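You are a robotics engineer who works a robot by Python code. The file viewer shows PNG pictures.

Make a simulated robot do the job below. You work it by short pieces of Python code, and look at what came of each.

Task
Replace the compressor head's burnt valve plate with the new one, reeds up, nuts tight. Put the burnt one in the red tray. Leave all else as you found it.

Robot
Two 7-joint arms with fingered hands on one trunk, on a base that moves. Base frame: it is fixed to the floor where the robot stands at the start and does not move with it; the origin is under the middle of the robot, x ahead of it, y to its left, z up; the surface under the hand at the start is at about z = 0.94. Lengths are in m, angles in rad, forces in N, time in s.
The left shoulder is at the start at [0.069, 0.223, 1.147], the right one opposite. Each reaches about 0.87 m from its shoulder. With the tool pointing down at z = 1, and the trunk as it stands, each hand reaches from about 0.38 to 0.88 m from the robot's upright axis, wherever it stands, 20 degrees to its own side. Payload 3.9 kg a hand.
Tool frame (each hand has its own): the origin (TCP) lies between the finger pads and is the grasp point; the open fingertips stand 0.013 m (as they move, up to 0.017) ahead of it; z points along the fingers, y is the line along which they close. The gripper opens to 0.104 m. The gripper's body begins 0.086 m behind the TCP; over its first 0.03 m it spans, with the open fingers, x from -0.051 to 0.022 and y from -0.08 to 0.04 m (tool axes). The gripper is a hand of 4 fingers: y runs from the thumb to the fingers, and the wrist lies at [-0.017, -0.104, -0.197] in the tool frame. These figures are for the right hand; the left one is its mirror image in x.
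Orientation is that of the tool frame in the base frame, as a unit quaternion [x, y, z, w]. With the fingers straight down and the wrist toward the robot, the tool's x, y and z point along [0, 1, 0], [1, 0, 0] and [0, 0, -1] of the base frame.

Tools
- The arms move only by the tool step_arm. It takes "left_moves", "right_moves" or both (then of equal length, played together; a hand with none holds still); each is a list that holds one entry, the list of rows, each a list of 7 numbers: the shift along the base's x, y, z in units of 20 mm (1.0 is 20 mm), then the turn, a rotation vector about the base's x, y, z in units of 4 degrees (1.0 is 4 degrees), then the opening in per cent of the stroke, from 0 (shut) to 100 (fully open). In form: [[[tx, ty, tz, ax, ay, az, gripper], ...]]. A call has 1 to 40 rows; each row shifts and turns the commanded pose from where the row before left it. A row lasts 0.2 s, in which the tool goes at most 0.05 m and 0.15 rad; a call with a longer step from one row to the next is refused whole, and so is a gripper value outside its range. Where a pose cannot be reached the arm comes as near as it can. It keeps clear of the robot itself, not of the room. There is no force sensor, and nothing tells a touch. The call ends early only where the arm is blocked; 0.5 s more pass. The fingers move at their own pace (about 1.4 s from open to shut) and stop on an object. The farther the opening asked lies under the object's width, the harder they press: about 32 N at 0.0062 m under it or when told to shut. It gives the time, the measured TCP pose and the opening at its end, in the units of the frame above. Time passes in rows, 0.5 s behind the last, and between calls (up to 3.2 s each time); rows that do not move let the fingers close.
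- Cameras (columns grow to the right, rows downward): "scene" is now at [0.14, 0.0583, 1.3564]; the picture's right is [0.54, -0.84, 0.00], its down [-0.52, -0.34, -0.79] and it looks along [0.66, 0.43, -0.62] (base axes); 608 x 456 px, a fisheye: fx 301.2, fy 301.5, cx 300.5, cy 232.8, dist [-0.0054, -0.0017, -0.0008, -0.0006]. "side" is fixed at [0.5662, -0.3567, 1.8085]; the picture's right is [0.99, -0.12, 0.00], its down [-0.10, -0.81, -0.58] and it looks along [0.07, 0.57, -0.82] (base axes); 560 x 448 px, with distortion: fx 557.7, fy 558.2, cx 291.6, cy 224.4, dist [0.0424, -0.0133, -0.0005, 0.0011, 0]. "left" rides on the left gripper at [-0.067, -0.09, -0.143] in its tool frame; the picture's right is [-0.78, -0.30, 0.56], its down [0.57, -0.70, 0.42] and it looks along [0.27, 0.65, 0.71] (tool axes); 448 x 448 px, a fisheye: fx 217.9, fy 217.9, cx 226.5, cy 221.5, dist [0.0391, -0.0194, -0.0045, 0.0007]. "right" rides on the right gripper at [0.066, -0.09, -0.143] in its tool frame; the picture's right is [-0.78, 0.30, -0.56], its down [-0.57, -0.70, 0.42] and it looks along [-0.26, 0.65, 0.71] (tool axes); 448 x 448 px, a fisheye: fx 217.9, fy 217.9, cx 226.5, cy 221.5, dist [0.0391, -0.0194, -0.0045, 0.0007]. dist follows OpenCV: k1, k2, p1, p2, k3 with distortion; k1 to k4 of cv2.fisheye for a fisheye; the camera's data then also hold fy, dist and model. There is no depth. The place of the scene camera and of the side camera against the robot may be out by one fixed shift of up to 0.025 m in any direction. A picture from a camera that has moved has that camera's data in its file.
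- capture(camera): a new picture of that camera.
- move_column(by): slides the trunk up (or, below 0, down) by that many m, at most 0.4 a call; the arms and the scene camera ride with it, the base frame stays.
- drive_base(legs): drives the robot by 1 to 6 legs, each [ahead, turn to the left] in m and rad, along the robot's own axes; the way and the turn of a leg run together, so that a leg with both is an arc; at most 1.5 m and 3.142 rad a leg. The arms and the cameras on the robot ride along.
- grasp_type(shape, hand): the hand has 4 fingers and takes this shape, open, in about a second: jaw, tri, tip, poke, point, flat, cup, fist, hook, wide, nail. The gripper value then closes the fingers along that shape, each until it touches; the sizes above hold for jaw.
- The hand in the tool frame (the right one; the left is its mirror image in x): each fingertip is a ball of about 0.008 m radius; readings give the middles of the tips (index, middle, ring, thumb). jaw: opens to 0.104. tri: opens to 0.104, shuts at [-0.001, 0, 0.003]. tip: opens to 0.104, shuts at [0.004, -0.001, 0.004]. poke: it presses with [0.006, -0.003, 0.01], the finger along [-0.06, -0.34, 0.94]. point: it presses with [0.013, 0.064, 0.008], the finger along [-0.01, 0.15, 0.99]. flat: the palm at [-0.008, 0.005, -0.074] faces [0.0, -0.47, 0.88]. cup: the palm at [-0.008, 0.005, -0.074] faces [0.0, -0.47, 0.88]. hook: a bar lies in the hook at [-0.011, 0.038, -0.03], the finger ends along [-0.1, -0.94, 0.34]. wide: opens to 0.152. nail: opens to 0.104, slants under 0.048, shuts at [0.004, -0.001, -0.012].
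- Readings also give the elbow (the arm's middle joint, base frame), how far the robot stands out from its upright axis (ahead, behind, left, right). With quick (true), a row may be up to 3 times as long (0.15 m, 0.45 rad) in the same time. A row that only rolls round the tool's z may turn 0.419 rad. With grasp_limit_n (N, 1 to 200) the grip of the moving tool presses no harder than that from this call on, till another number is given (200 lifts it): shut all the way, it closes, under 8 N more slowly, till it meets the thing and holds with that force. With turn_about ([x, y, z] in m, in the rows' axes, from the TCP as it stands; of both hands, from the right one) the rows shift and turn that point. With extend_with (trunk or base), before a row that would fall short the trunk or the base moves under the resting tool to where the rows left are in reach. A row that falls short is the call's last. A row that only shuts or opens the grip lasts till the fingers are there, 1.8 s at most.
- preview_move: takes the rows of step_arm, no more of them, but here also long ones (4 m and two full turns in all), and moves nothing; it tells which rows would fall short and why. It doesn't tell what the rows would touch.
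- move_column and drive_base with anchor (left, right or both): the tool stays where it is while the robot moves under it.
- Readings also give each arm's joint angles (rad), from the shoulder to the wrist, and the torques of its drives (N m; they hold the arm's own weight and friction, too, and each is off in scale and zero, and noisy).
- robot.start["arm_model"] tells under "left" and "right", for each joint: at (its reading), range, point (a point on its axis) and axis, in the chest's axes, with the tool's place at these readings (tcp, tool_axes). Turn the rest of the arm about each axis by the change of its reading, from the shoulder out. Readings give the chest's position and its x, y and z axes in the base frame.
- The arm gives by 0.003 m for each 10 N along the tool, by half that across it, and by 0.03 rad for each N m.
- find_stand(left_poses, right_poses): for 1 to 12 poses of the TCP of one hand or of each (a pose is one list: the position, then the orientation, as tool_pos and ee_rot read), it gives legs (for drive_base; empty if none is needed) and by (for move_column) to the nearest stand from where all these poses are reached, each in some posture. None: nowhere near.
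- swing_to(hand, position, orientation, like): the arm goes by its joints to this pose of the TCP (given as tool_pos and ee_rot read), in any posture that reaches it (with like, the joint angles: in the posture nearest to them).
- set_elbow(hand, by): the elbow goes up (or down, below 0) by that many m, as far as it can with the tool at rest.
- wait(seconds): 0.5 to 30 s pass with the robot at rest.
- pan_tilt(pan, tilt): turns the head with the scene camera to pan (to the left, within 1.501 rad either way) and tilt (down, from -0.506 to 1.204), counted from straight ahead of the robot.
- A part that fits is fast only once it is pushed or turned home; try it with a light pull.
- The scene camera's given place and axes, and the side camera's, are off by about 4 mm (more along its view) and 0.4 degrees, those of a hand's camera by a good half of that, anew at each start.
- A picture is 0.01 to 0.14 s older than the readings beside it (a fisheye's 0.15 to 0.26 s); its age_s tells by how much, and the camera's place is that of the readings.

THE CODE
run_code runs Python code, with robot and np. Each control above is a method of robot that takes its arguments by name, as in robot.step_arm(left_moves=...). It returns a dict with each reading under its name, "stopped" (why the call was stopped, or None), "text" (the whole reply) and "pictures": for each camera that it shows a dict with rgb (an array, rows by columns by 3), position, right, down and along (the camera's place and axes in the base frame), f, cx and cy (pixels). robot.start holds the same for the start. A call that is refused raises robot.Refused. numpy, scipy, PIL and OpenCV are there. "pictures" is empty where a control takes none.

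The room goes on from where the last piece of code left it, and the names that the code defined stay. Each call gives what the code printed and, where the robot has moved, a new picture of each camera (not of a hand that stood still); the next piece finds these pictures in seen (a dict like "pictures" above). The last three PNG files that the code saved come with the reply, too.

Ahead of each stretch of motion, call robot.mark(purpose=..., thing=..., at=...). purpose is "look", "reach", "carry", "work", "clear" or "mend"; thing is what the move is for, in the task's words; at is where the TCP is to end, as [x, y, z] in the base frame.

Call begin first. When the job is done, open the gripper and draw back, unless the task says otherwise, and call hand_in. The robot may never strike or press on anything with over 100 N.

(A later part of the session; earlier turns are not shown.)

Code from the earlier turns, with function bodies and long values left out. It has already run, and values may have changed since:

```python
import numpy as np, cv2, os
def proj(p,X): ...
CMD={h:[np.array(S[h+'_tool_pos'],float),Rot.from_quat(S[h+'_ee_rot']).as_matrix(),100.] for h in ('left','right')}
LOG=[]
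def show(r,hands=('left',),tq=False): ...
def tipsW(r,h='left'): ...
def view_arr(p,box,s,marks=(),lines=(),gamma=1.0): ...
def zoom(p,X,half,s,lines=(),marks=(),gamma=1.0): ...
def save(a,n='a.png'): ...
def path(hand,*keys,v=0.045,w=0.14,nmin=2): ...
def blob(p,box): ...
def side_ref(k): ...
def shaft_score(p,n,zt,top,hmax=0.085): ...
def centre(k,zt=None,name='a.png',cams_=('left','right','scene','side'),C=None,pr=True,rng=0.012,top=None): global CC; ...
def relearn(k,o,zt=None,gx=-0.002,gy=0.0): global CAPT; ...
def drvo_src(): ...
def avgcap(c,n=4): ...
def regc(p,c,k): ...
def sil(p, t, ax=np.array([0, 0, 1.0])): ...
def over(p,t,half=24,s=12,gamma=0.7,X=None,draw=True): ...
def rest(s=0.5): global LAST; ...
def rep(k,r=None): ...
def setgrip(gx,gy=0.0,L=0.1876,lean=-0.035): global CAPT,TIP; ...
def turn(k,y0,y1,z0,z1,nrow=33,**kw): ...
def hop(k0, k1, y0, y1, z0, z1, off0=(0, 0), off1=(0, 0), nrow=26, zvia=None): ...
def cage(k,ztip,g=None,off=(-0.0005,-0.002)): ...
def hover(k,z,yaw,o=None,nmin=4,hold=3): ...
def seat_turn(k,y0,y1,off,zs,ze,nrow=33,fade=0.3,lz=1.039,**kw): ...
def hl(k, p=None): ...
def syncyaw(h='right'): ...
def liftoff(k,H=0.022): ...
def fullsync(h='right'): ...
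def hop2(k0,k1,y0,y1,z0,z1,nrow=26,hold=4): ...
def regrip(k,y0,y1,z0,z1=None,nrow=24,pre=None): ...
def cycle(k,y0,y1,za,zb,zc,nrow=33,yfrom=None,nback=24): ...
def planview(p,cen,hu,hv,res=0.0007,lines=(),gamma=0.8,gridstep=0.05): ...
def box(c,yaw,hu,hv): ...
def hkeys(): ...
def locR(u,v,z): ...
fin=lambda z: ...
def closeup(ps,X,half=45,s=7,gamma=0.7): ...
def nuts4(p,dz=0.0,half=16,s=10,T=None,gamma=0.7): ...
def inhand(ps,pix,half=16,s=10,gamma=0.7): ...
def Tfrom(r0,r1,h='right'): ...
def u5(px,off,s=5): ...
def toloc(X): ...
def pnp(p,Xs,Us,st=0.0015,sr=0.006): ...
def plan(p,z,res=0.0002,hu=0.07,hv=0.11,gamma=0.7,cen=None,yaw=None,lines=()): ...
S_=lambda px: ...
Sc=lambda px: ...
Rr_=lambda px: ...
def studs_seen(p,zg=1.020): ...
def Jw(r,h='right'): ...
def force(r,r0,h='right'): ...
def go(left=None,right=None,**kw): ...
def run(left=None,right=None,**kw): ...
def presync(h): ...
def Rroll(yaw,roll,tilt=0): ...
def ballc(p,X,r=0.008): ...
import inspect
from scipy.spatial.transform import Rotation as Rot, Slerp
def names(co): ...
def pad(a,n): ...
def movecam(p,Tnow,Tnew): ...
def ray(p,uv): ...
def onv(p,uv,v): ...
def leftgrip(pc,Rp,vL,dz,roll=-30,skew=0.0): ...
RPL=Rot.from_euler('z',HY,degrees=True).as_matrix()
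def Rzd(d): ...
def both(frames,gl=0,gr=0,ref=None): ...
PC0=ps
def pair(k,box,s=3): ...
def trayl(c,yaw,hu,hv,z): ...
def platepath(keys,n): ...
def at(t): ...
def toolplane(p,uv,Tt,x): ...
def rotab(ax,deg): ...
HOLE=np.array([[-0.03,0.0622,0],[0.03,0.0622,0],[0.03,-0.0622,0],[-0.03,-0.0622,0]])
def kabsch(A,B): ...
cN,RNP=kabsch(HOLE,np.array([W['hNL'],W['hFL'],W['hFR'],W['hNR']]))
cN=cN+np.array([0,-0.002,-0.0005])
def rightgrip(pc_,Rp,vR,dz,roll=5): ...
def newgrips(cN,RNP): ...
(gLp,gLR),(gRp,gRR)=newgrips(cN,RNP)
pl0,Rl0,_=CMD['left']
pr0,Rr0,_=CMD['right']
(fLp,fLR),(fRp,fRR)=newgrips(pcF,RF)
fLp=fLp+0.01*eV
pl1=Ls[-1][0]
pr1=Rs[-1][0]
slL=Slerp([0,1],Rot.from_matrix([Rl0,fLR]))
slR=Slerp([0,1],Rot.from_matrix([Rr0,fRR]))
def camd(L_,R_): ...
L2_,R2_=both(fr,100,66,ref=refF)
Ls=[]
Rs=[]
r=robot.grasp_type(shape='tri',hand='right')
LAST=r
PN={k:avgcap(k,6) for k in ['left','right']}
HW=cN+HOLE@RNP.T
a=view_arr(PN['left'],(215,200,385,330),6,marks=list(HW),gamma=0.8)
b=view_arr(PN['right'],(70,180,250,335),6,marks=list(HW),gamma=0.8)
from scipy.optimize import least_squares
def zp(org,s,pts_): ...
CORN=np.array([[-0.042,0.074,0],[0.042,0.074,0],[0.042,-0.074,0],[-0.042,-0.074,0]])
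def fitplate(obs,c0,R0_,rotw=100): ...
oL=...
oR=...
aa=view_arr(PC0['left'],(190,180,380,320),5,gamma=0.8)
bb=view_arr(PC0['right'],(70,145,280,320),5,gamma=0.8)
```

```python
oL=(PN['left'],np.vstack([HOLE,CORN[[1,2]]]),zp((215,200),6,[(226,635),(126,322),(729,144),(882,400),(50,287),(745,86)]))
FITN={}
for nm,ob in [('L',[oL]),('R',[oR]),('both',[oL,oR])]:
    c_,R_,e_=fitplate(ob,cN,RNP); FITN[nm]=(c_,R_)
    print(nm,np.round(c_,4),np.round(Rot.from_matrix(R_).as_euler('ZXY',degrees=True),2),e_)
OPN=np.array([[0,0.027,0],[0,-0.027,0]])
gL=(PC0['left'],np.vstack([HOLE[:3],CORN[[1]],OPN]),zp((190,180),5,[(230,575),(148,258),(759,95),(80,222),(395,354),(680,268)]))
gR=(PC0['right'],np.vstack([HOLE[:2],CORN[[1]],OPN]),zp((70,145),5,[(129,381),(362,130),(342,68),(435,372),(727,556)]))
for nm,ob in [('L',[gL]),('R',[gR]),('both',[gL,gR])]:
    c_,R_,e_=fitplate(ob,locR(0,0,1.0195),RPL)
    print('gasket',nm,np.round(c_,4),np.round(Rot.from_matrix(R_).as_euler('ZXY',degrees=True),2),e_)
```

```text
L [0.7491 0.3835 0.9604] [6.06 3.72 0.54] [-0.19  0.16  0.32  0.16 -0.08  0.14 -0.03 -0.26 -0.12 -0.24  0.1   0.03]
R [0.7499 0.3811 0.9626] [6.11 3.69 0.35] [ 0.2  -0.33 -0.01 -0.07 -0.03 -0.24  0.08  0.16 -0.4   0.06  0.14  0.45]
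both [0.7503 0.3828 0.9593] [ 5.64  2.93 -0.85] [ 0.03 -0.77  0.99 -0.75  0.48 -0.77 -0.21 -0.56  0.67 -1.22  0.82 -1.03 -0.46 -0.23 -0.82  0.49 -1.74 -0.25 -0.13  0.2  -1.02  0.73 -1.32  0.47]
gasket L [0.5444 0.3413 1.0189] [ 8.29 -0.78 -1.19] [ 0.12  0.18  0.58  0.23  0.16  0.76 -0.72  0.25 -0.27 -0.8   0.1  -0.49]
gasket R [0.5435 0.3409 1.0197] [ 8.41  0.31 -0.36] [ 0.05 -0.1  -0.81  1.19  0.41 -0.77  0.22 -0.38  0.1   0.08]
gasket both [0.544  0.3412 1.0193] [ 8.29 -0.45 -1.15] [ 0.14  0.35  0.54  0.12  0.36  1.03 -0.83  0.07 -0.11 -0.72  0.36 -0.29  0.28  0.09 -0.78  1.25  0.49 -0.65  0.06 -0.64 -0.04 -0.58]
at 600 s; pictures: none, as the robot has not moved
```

```python
RNP2=Rot.from_euler('ZXY',[6.05,3.7,0.45],degrees=True).as_matrix()
cNL=np.array([0.7491,0.3835,0.9608]); cNR=np.array([0.7499,0.3813,0.9620])
gLp,gLR=leftgrip(cNL,RNP2,0.057,-0.0033,-28,-2); gRp,gRR=rightgrip(cNR,RNP2,-0.039,-0.0045,5)
gLc=gLp+np.array([0.0008,0.001,0.001]); gRc=gRp+np.array([0.001,0.0005,-0.0003])
Ls=path('left',[gLc,gLR,100],v=0.014,w=0.05); Rs=path('right',[gRc,gRR,100],v=0.014,w=0.05)
n_=max(len(Ls),len(Rs)); r=go(left=pad(Ls,n_),right=pad(Rs,n_))
show(r,('left','right'),tq=True)
print(np.round((tipsW(r,'left')-cNL)@RNP2,4)); print(np.round((tipsW(r,'right')-cNR)@RNP2,4))
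PN1={k:avgcap(k,4) for k in ['left','right']}
save(view_arr(PN1['left'],(180,150,420,370),4,gamma=0.7),'a.png'); save(view_arr(PN1['right'],(40,130,300,370),4,gamma=0.7),'b.png')
```

```text
left pos [0.7418 0.4453 0.9625] err mm [-1.  -1.9 -0.8] yaw 10.3 rot err [ 0.16 -0.32 -0.31] w 0.1021 t 601.4 stop None
   q [0.799, 0.806, -1.375, 1.454, 0.695, -0.394, 1.251] tq [14.41, 6.99, 8.26, 2.7, -0.97, 0.56, -0.14] tips [[-0.011, 0.0558, 0.0036], [0.0108, -0.0027, -0.0457], [0.0308, -0.0069, -0.0538], [0.0001, -0.06, 0.0018]]
right pos [0.7545 0.3419 0.9597] err mm [-1.5 -1.   0.9] yaw 5.9 rot err [-0.14 -0.34 -0.14] w 0.1014 t 601.4 stop None
   q [1.077, 0.534, -1.436, 1.281, -2.574, 0.934, -1.531] tq [16.42, 3.86, 6.61, 0.88, 0.11, -0.02, 0.12] tips [[0.012, 0.0592, 0.0027], [-0.0115, 0.06, 0.0048], [-0.0298, -0.0075, -0.0538], [-0.0006, -0.0602, 0.0007]]
[[ 0.0558  0.0548 -0.0027]
 [-0.0041  0.0929  0.0332]
 [-0.0099  0.114   0.0312]
 [-0.0605  0.0572 -0.0015]]
[[ 0.0597 -0.0277 -0.0011]
 [ 0.0604 -0.0509 -0.0051]
 [-0.0074 -0.0739  0.0513]
 [-0.0598 -0.0401 -0.0008]]
at 601 s; pictures: scene, right, left, side, a.png, b.png
```

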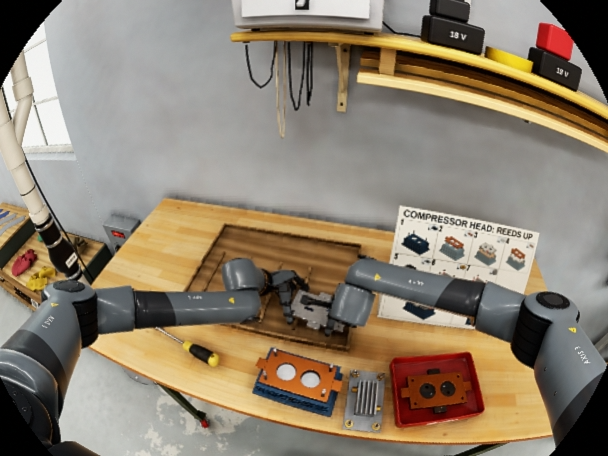

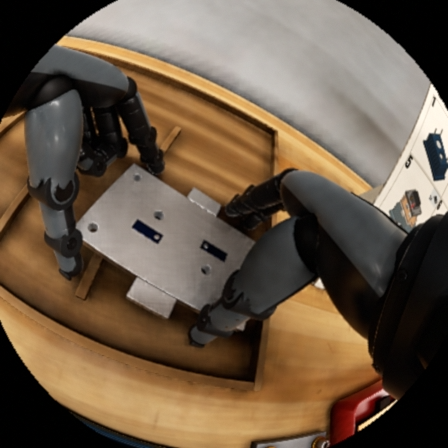

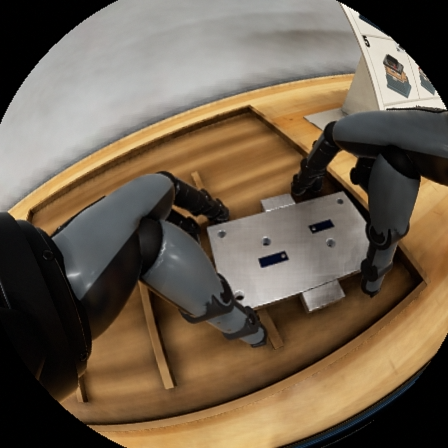

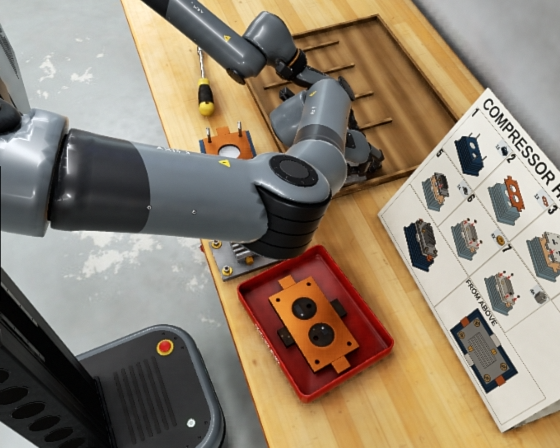

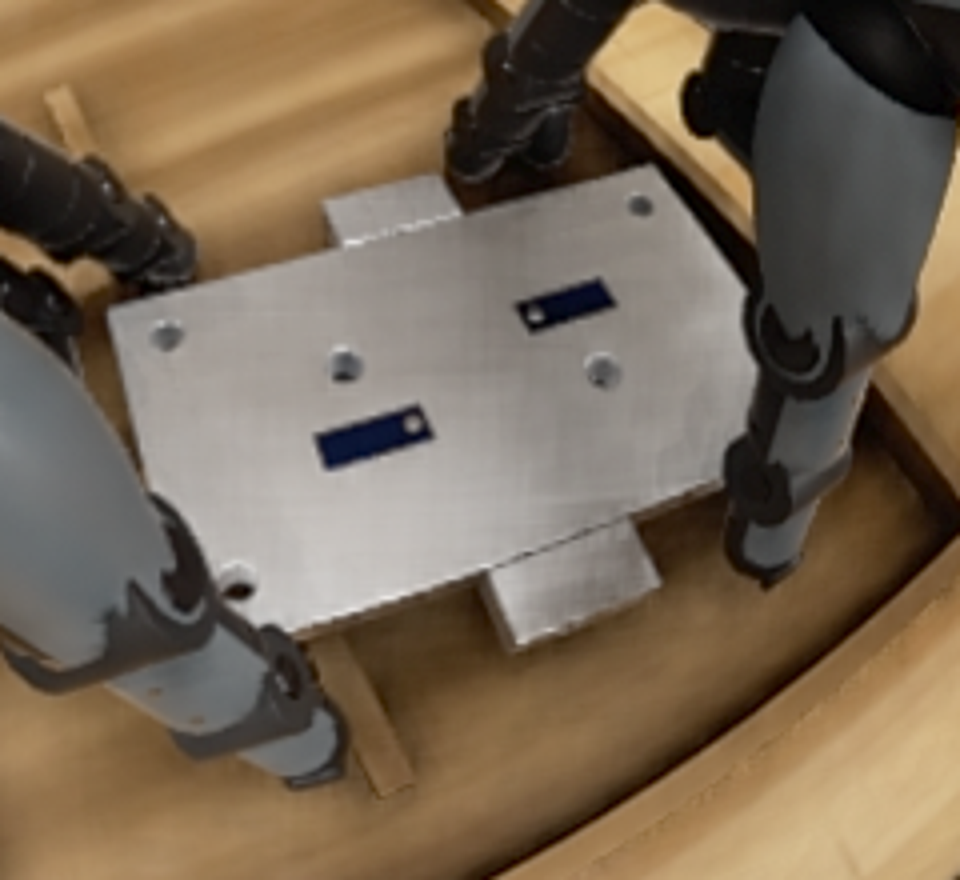

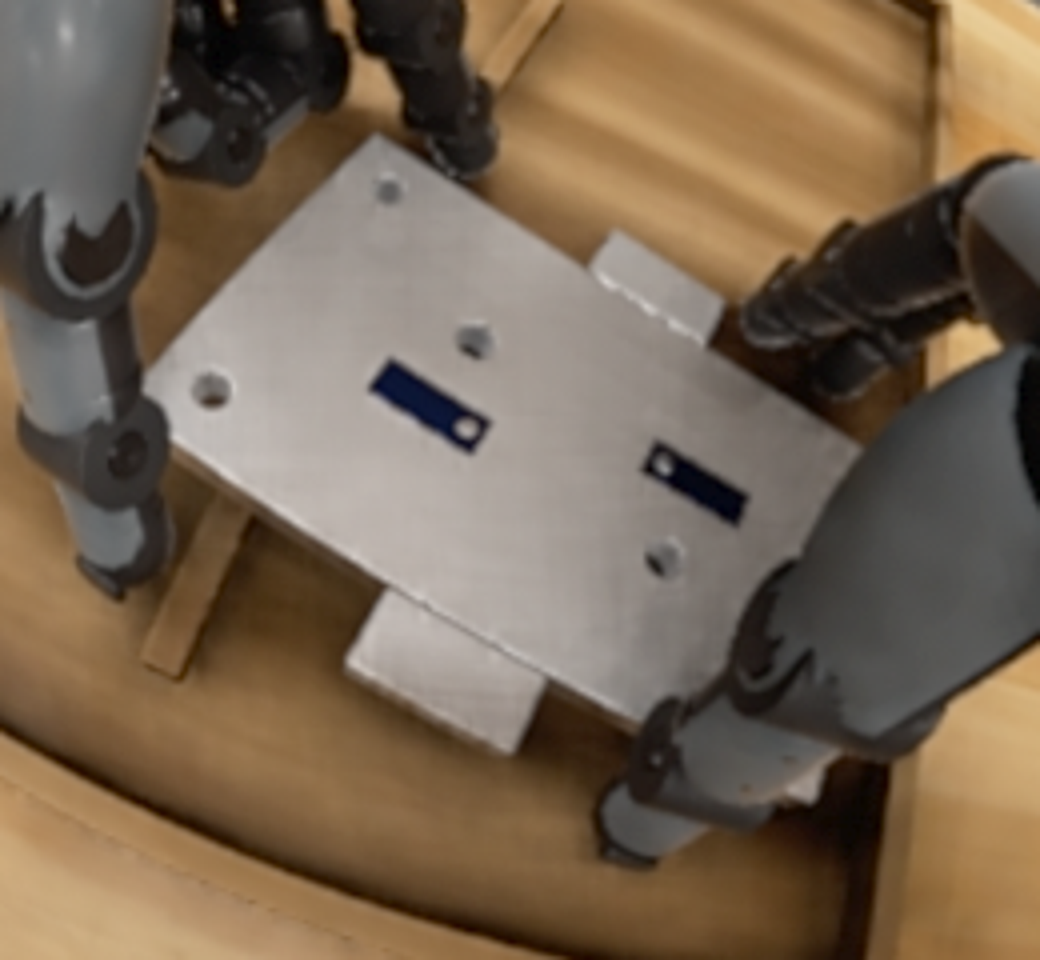

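```python
gLc=gLc+np.array([0.001,0,-0.0006]); gRc=gRc+np.array([0,0,-0.001])
r=go(left=[[gLc,gLR,92],[gLc,gLR,0],[gLc,gLR,0]],right=[[gRc,gRR,92],[gRc,gRR,0],[gRc,gRR,0]],grasp_limit_n=30)
show(r,('left','right'),tq=True); NC0=r
print(np.round((tipsW(r,'left')-cNL)@RNP2,4)); print(np.round((tipsW(r,'right')-cNR)@RNP2,4))
PN2={k:avgcap(k,4) for k in ['left','right']}
save(view_arr(PN2['left'],(180,150,420,370),4,gamma=0.7),'a.png'); save(view_arr(PN2['right'],(40,130,300,370),4,gamma=0.7),'b.png')
```

```text
left pos [0.7427 0.445  0.9624] err mm [-1.1 -2.2 -0.3] yaw 10.7 rot err [ 0.08 -0.15  0.15] w 0.0901 t 602.9 stop None
   q [0.798, 0.801, -1.37, 1.447, 0.689, -0.4, 1.257] tq [13.26, 8.06, 7.24, 2.41, -0.99, 0.11, -0.5] tips [[-0.0114, 0.0471, 0.0047], [0.0113, -0.0033, -0.0522], [0.0297, -0.0073, -0.0608], [0.0013, -0.0467, 0.0043]]
right pos [0.7561 0.342  0.9618] err mm [ 0.1 -0.9  4. ] yaw 6.0 rot err [ 0.13 -0.57 -0.07] w 0.09 t 602.9 stop None
   q [1.077, 0.534, -1.435, 1.281, -2.581, 0.932, -1.525] tq [15.06, 2.02, 5.34, 0.78, 0.7, 0.05, 0.06] tips [[0.0109, 0.0511, 0.0048], [-0.0112, 0.0529, 0.0033], [-0.0298, -0.006, -0.0627], [-0.0012, -0.0433, 0.0052]]
[[ 0.0481  0.0532 -0.0033]
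 [-0.004   0.096   0.0386]
 [-0.0096  0.1159  0.0378]
 [-0.0465  0.0573 -0.0047]]
[[ 0.0531 -0.0284 -0.0009]
 [ 0.0549 -0.0506 -0.0014]
 [-0.0046 -0.0749  0.0621]
 [-0.0412 -0.0404 -0.0033]]
at 603 s; pictures: scene, right, left, side, a.png, b.png
```

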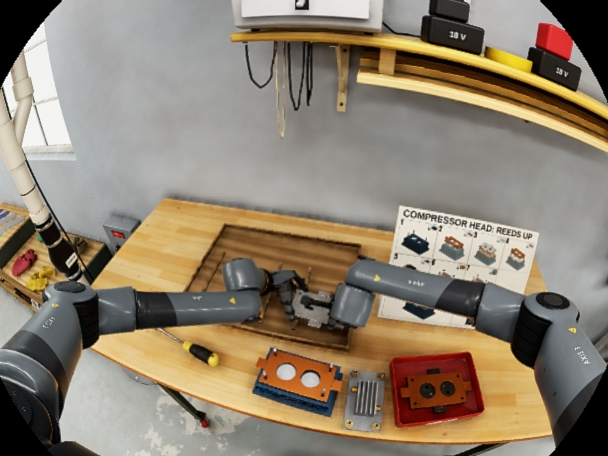

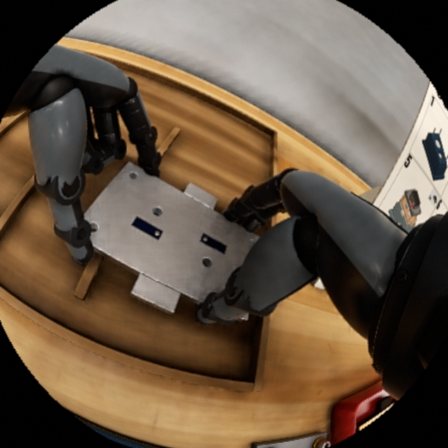

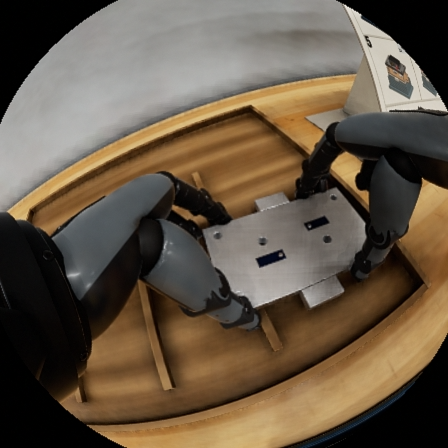

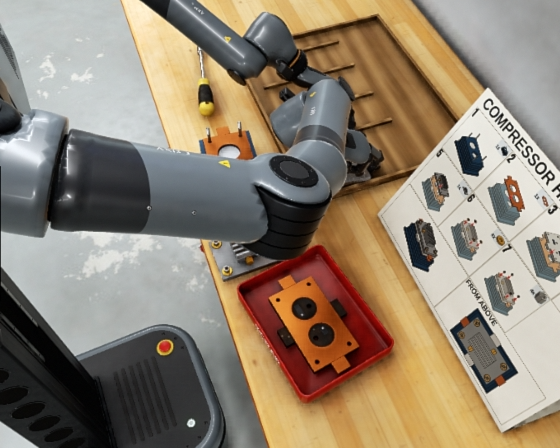

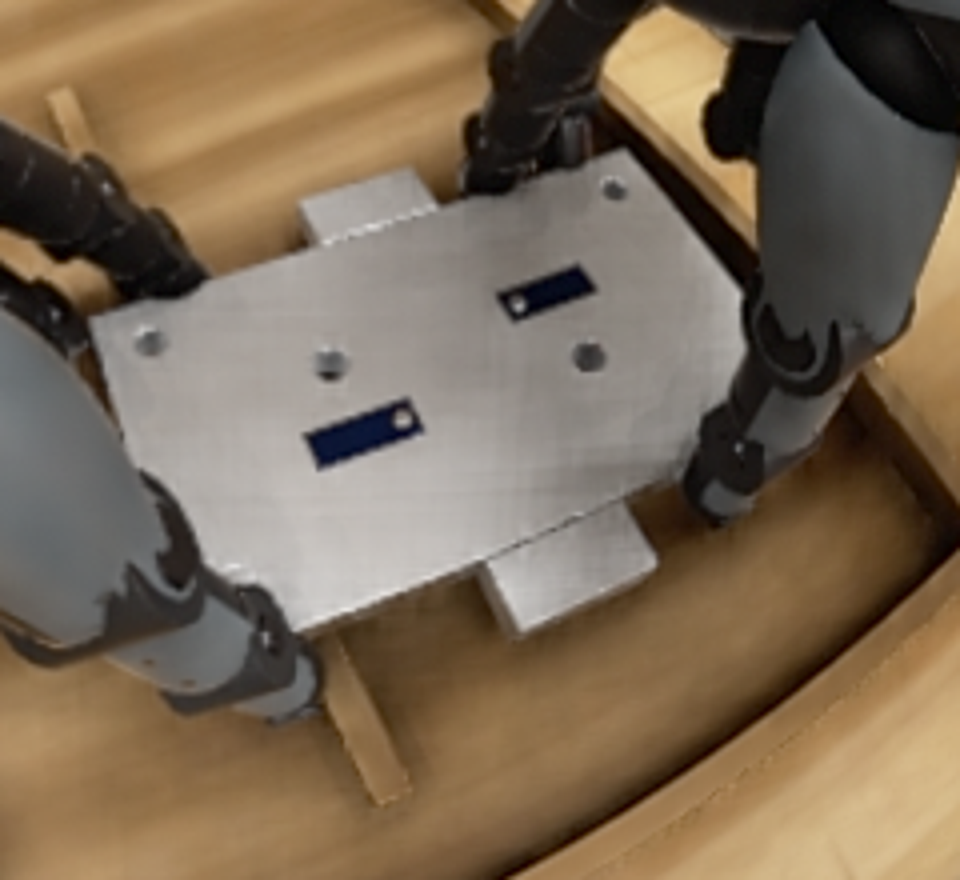

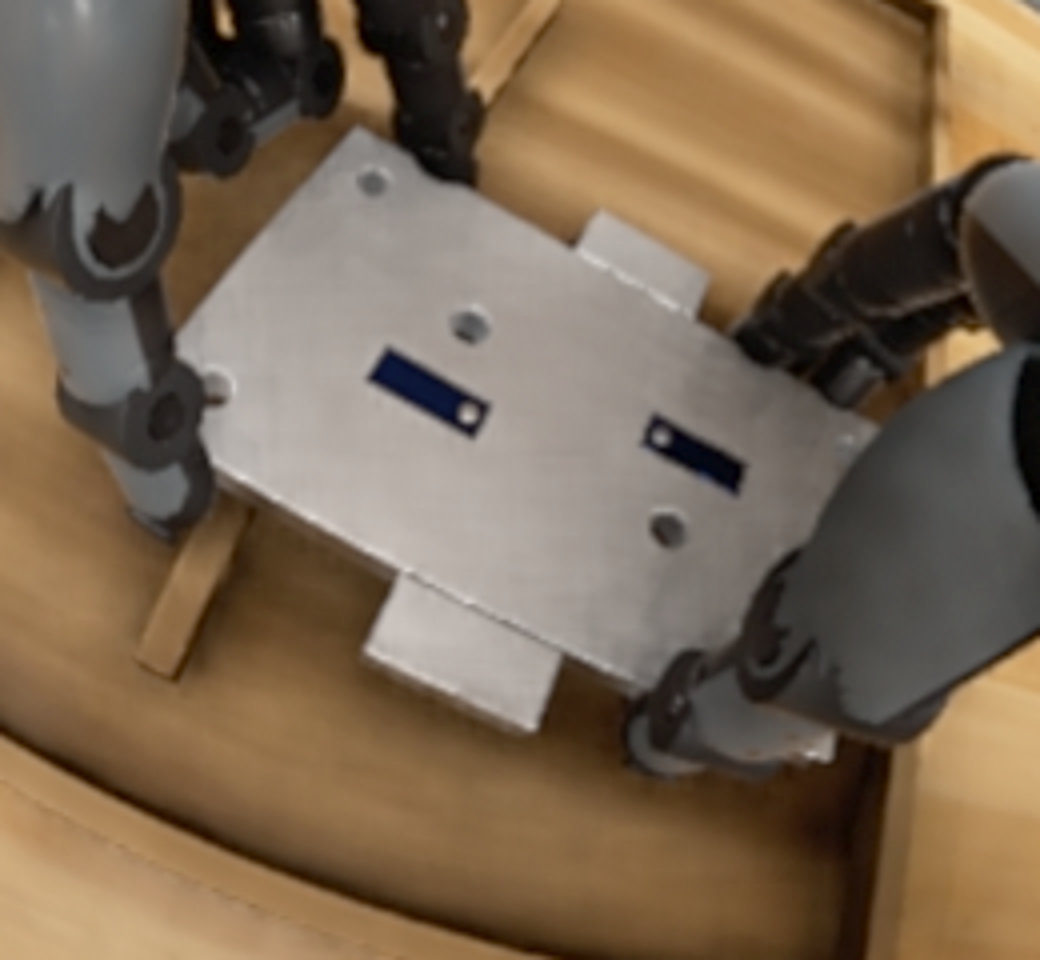

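```python
c_,R_=FITN['both']
def onplate(p,uv,c_,R_):
    o_=np.array(p['position'],float); d=ray(p,np.array(uv,float)); n_=R_[:,2]; t=((c_-o_)@n_)/(d@n_); return (o_+t*d-c_)@R_
# port holes and rivets in the plate frame, from the hover fits
for nm,org,pts_,key in [('left',(215,200),[(352,364),(672,370),(434,439),(590,296)],'L'),('right',(70,180),[(490,343),(723,612),(479,454),(725,492)],'R')]:
    print(np.round([onplate(PN[nm],u_,*FITN[key]) for u_ in zp(org,6,pts_)],4))
```

```text
[[ 0.0099  0.027  -0.    ]
 [-0.0103 -0.0267  0.    ]
 [-0.0081  0.0187  0.    ]
 [ 0.0085 -0.019  -0.    ]]
[[ 0.0096  0.0269 -0.    ]
 [-0.0105 -0.0271  0.    ]
 [-0.0082  0.0189  0.    ]
 [ 0.0087 -0.019  -0.    ]]
at 603 s; pictures: none, as the robot has not moved
```

```python
PORT=np.array([[0.010,0.027,0],[-0.010,-0.027,0]]); RIV=np.array([[-0.0083,0.0189,0.0005],[0.0083,-0.0189,0.0005]])
oL1=(PN1['left'],np.vstack([HOLE[:3],CORN[[1,2]],PORT,RIV]),zp((180,150),4,[(236,582),(166,335),(641,206),(106,307),(651,164),(345,366),(602,371),(414,424),(537,315)]))
oR1=(PN1['right'],np.vstack([HOLE[:2],CORN[[0,1]],PORT,RIV]),zp((40,130),4,[(211,390),(389,190),(139,388),(377,134),(475,340),(664,559),(467,427),(663,464)]))
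oL2=(PN2['left'],np.vstack([HOLE[1:3],CORN[[1,2]],PORT,RIV]),zp((180,150),4,[(149,341),(614,189),(89,319),(624,148),(330,364),(590,356),(403,418),(519,305)]))
oR2=(PN2['right'],np.vstack([HOLE[:2],CORN[[1]],PORT,RIV]),zp((40,130),4,[(215,388),(373,181),(358,126),(470,325),(668,528),(468,412),(660,437)]))
F2={}
for nm,ob in [('L1',[oL1]),('R1',[oR1]),('L2',[oL2]),('R2',[oR2])]:
    c_,R_,e_=fitplate(ob,cN,RNP2,rotw=200); F2[nm]=(c_,R_)
    print(nm,np.round(c_,4),np.round(Rot.from_matrix(R_).as_euler('ZXY',degrees=True),2),np.abs(e_).max())
c_,R_=F2['L2']; print(np.round((tipsW(NC0,'left')-c_)@R_,4))
c_,R_=F2['R2']; print(np.round((tipsW(NC0,'right')-c_)@R_,4))
# the right hand's balls as the LEFT camera sees them, and vice versa
a=zoom(PN2['left'],tipsW(NC0,'right')[0],35,12,marks=list(tipsW(NC0,'right')),gamma=0.5)
b=zoom(PN2['left'],tipsW(NC0,'right')[3],35,12,marks=list(tipsW(NC0,'right')),gamma=0.5)
save(np.hstack([np.array(a),np.array(b)]),'a.png')
a=zoom(PN2['right'],tipsW(NC0,'left')[0],35,12,marks=list(tipsW(NC0,'left')),gamma=0.5)
b=zoom(PN2['right'],tipsW(NC0,'left')[3],35,12,marks=list(tipsW(NC0,'left')),gamma=0.5)
save(np.hstack([np.array(a),np.array(b)]),'b.png')
```

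```text
L1 [0.7496 0.3839 0.9612] [6.12 3.92 0.32] 0.72
R1 [0.7502 0.3807 0.96  ] [5.69 3.89 0.61] 2.61
L2 [0.7537 0.3857 0.9617] [9.26 3.22 0.43] 1.16
R2 [0.7545 0.3838 0.9616] [9.   3.03 0.04] 0.83
[[ 0.046   0.049  -0.0036]
 [-0.0037  0.0942  0.0386]
 [-0.0082  0.1144  0.038 ]
 [-0.0481  0.0584 -0.0052]]
[[ 0.0467 -0.0328 -0.001 ]
 [ 0.0473 -0.055  -0.0017]
 [-0.0132 -0.077   0.0617]
 [-0.0482 -0.0399 -0.0032]]
at 603 s; pictures: a.png, b.png
```

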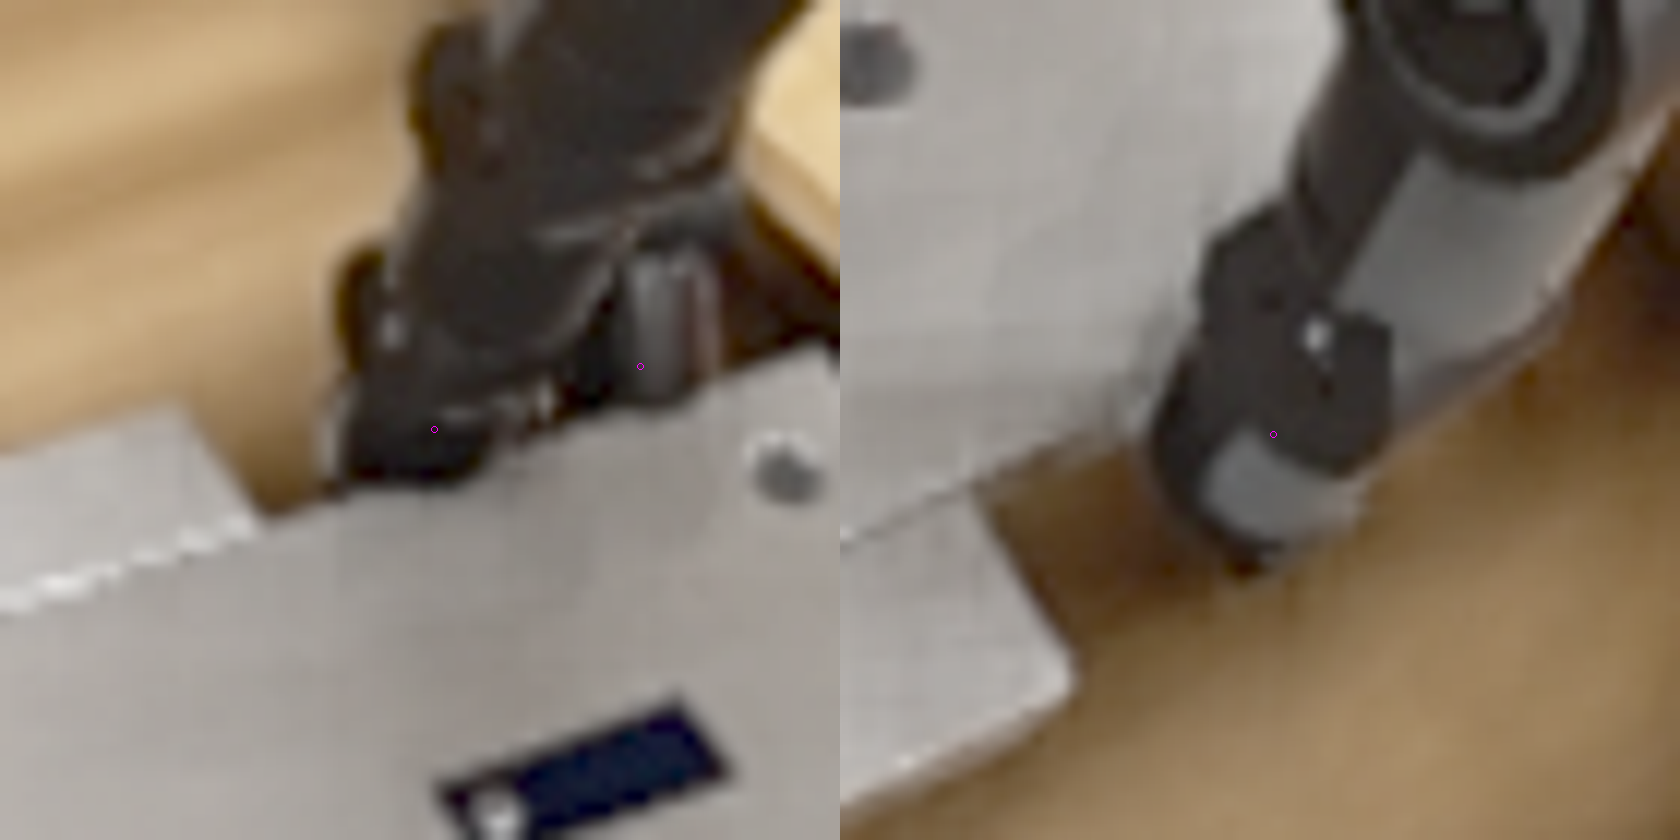

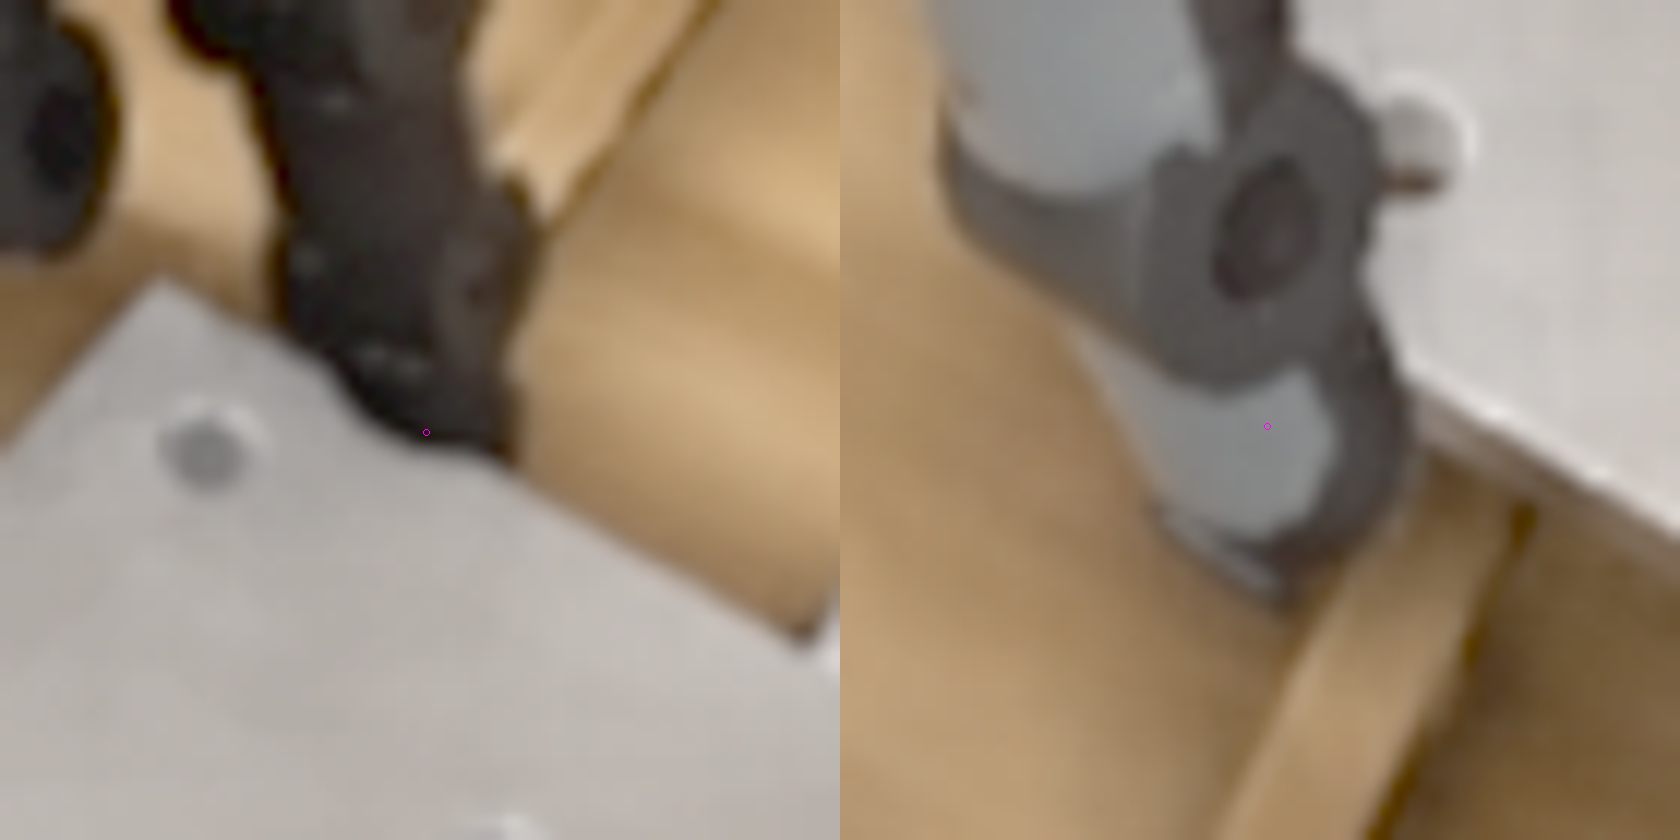

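```python
robot.mark(purpose='carry',thing='new valve plate',at=[0.551,0.302,1.015])
Ls=[];Rs=[]
for s in [0.15,0.4,0.7,1.0]:
    Ls.append([gLc+np.array([0,0,0.008*s]),gLR,0]); Rs.append([gRc+np.array([0,0,0.0135*s+0.0015]),gRR,0])
r=go(left=Ls,right=Rs)
show(r,('left','right'),tq=True); NC1=r
PN3={k:avgcap(k,4) for k in ['left','right']}
def pair2(A,B,k,box,s=3):
    return np.hstack([np.array(view_arr(PP[k],box,s,gamma=0.7)) for PP in (A,B)])
save(pair2(PN2,PN3,'left',(180,150,420,370)),'a.png'); save(pair2(PN2,PN3,'right',(40,130,300,370)),'b.png')
```

```text
left pos [0.7447 0.4467 0.9699] err mm [ 0.9 -0.5 -0.8] yaw 10.9 rot err [0.03 0.22 0.33] w 0.0905 t 604.2 stop None
   q [0.81, 0.817, -1.372, 1.471, 0.709, -0.417, 1.255] tq [15.8, 9.11, 7.97, 2.41, -0.96, 0.66, -0.29] tips [[-0.0103, 0.047, 0.0062], [0.0104, -0.0032, -0.0566], [0.0304, -0.0041, -0.0642], [0.0012, -0.0484, 0.0039]]
right pos [0.7567 0.3438 0.9734] err mm [0.7 0.9 0.6] yaw 6.0 rot err [-0.08  0.07 -0.11] w 0.0898 t 604.2 stop None
   q [1.094, 0.559, -1.428, 1.316, -2.546, 0.953, -1.541] tq [19.6, 3.35, 8.18, 0.52, 0.11, -0.13, 0.12] tips [[0.0113, 0.0493, 0.0058], [-0.0104, 0.0521, 0.0047], [-0.0307, -0.0047, -0.0635], [0.0009, -0.0427, 0.005]]
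at 604 s; pictures: scene, right, left, side, a.png, b.png
```

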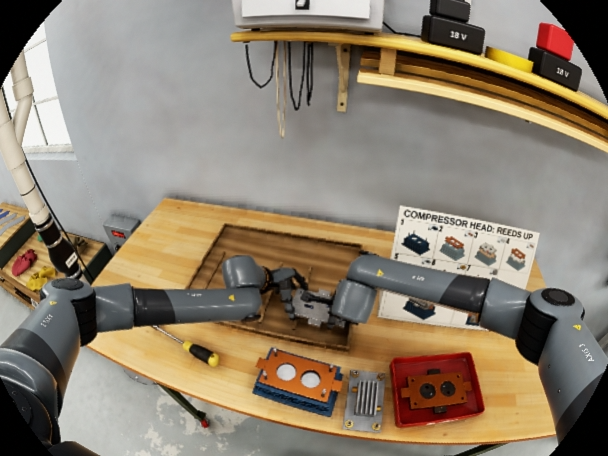

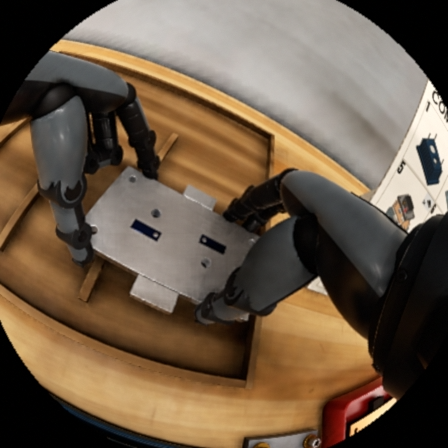

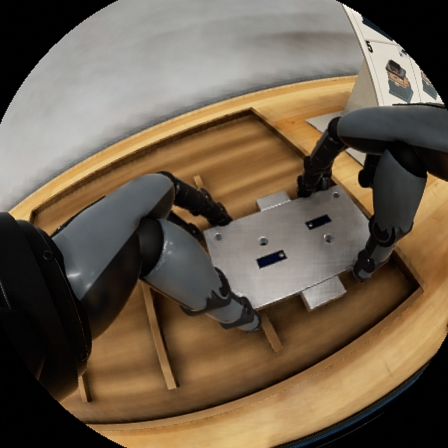

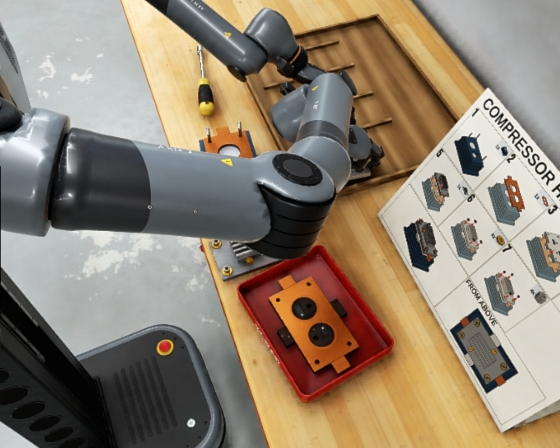

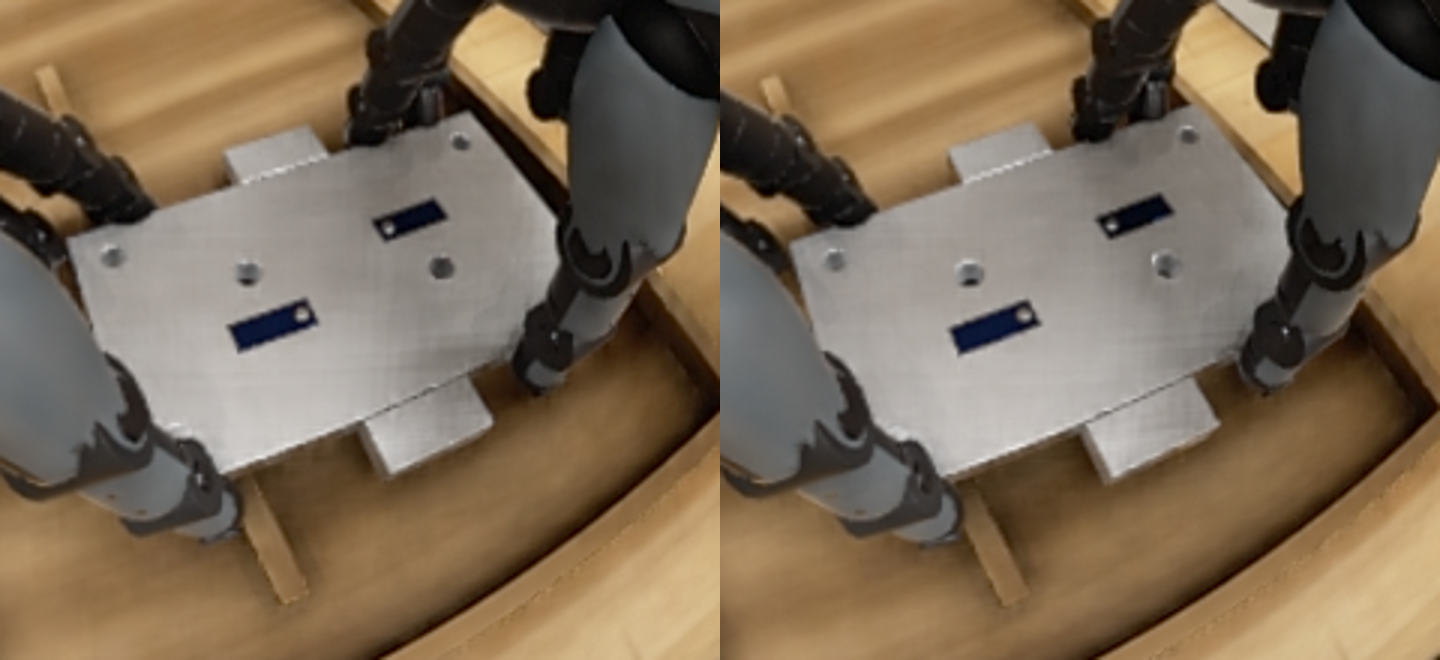

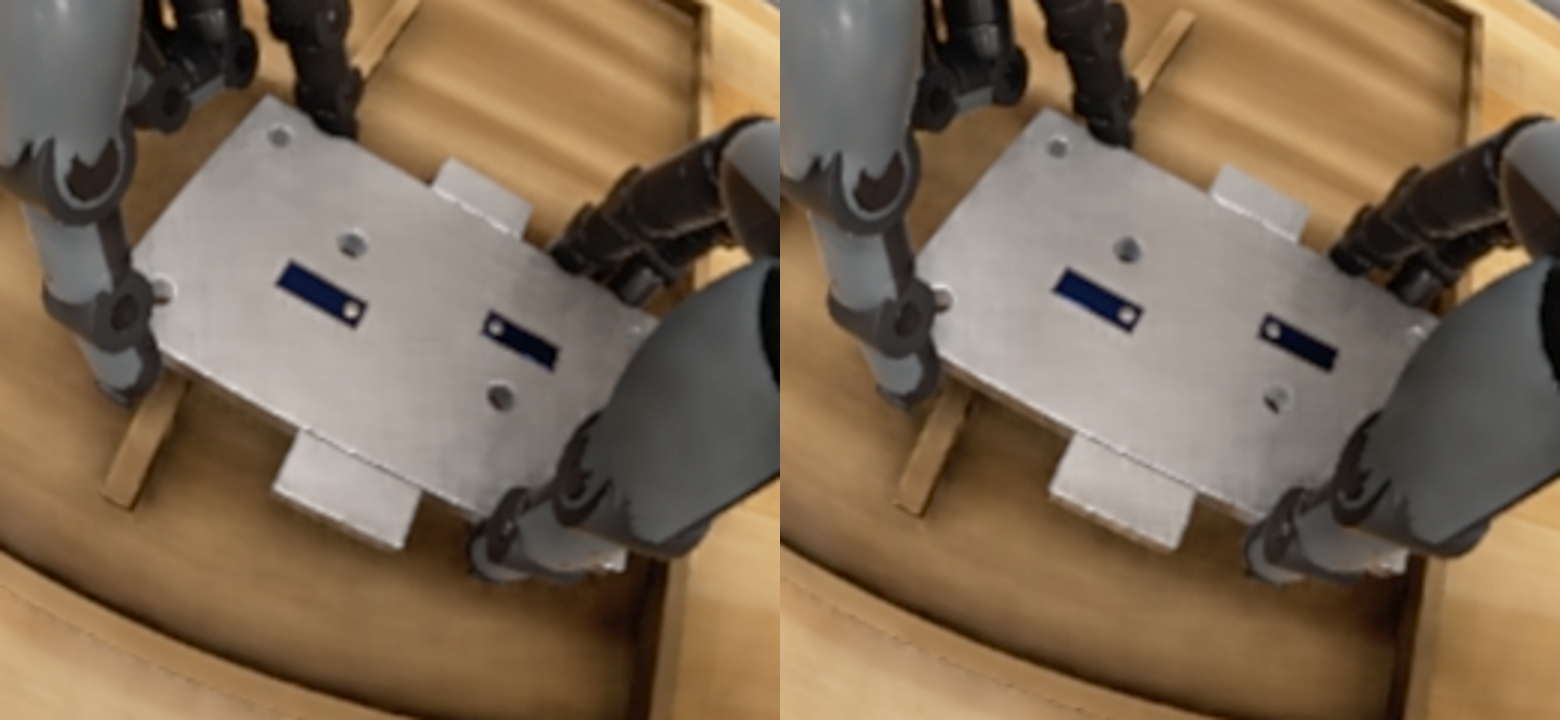

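```python
r=go(left=[CMD['left']]*2,right=[CMD['right']]*2,grasp_limit_n=36)
show(r,('left','right'),tq=True)
print(r['text'][:300])
PN4={k:avgcap(k,4) for k in ['left','right']}
save(pair2(PN3,PN4,'left',(180,150,420,370)),'a.png'); save(pair2(PN3,PN4,'right',(40,130,300,370)),'b.png')
```

```text
left pos [0.7437 0.4459 0.9701] err mm [-0.1 -1.3 -0.6] yaw 10.8 rot err [-0.04  0.27  0.22] w 0.0904 t 605.3 stop None
   q [0.808, 0.82, -1.37, 1.477, 0.705, -0.419, 1.257] tq [14.78, 8.58, 8.71, 2.87, -1.18, 0.67, -0.31] tips [[-0.0103, 0.047, 0.0062], [0.0104, -0.0032, -0.0566], [0.0304, -0.0041, -0.0642], [0.0012, -0.0484, 0.0039]]
right pos [0.7565 0.3435 0.973 ] err mm [0.5 0.6 0.2] yaw 6.0 rot err [-0.08  0.07 -0.11] w 0.0893 t 605.3 stop None
   q [1.094, 0.559, -1.429, 1.316, -2.548, 0.953, -1.539] tq [19.67, 4.36, 8.49, 0.97, 0.0, -0.36, 0.13] tips [[0.0113, 0.0493, 0.0058], [-0.0104, 0.0521, 0.0047], [-0.0301, -0.004, -0.0658], [-0.0005, -0.0435, 0.0051]]
clock: 605.3
left_tool_pos: [0.7437, 0.4459, 0.9701]
left_ee_rot: [0.619, 0.757, -0.154, 0.144]
left_width: 0.0904
left_shape: tip
left_fingertips: [[-0.0103, 0.047, 0.0062], [0.0104, -0.0032, -0.0566], [0.0304, -0.0041, -0.0642], [0.0012, -0.0484, 0.0039]]
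left_joint angles: [0.808, 0.82, -1.37, 1.
at 605 s; pictures: scene, side, a.png, b.png
```

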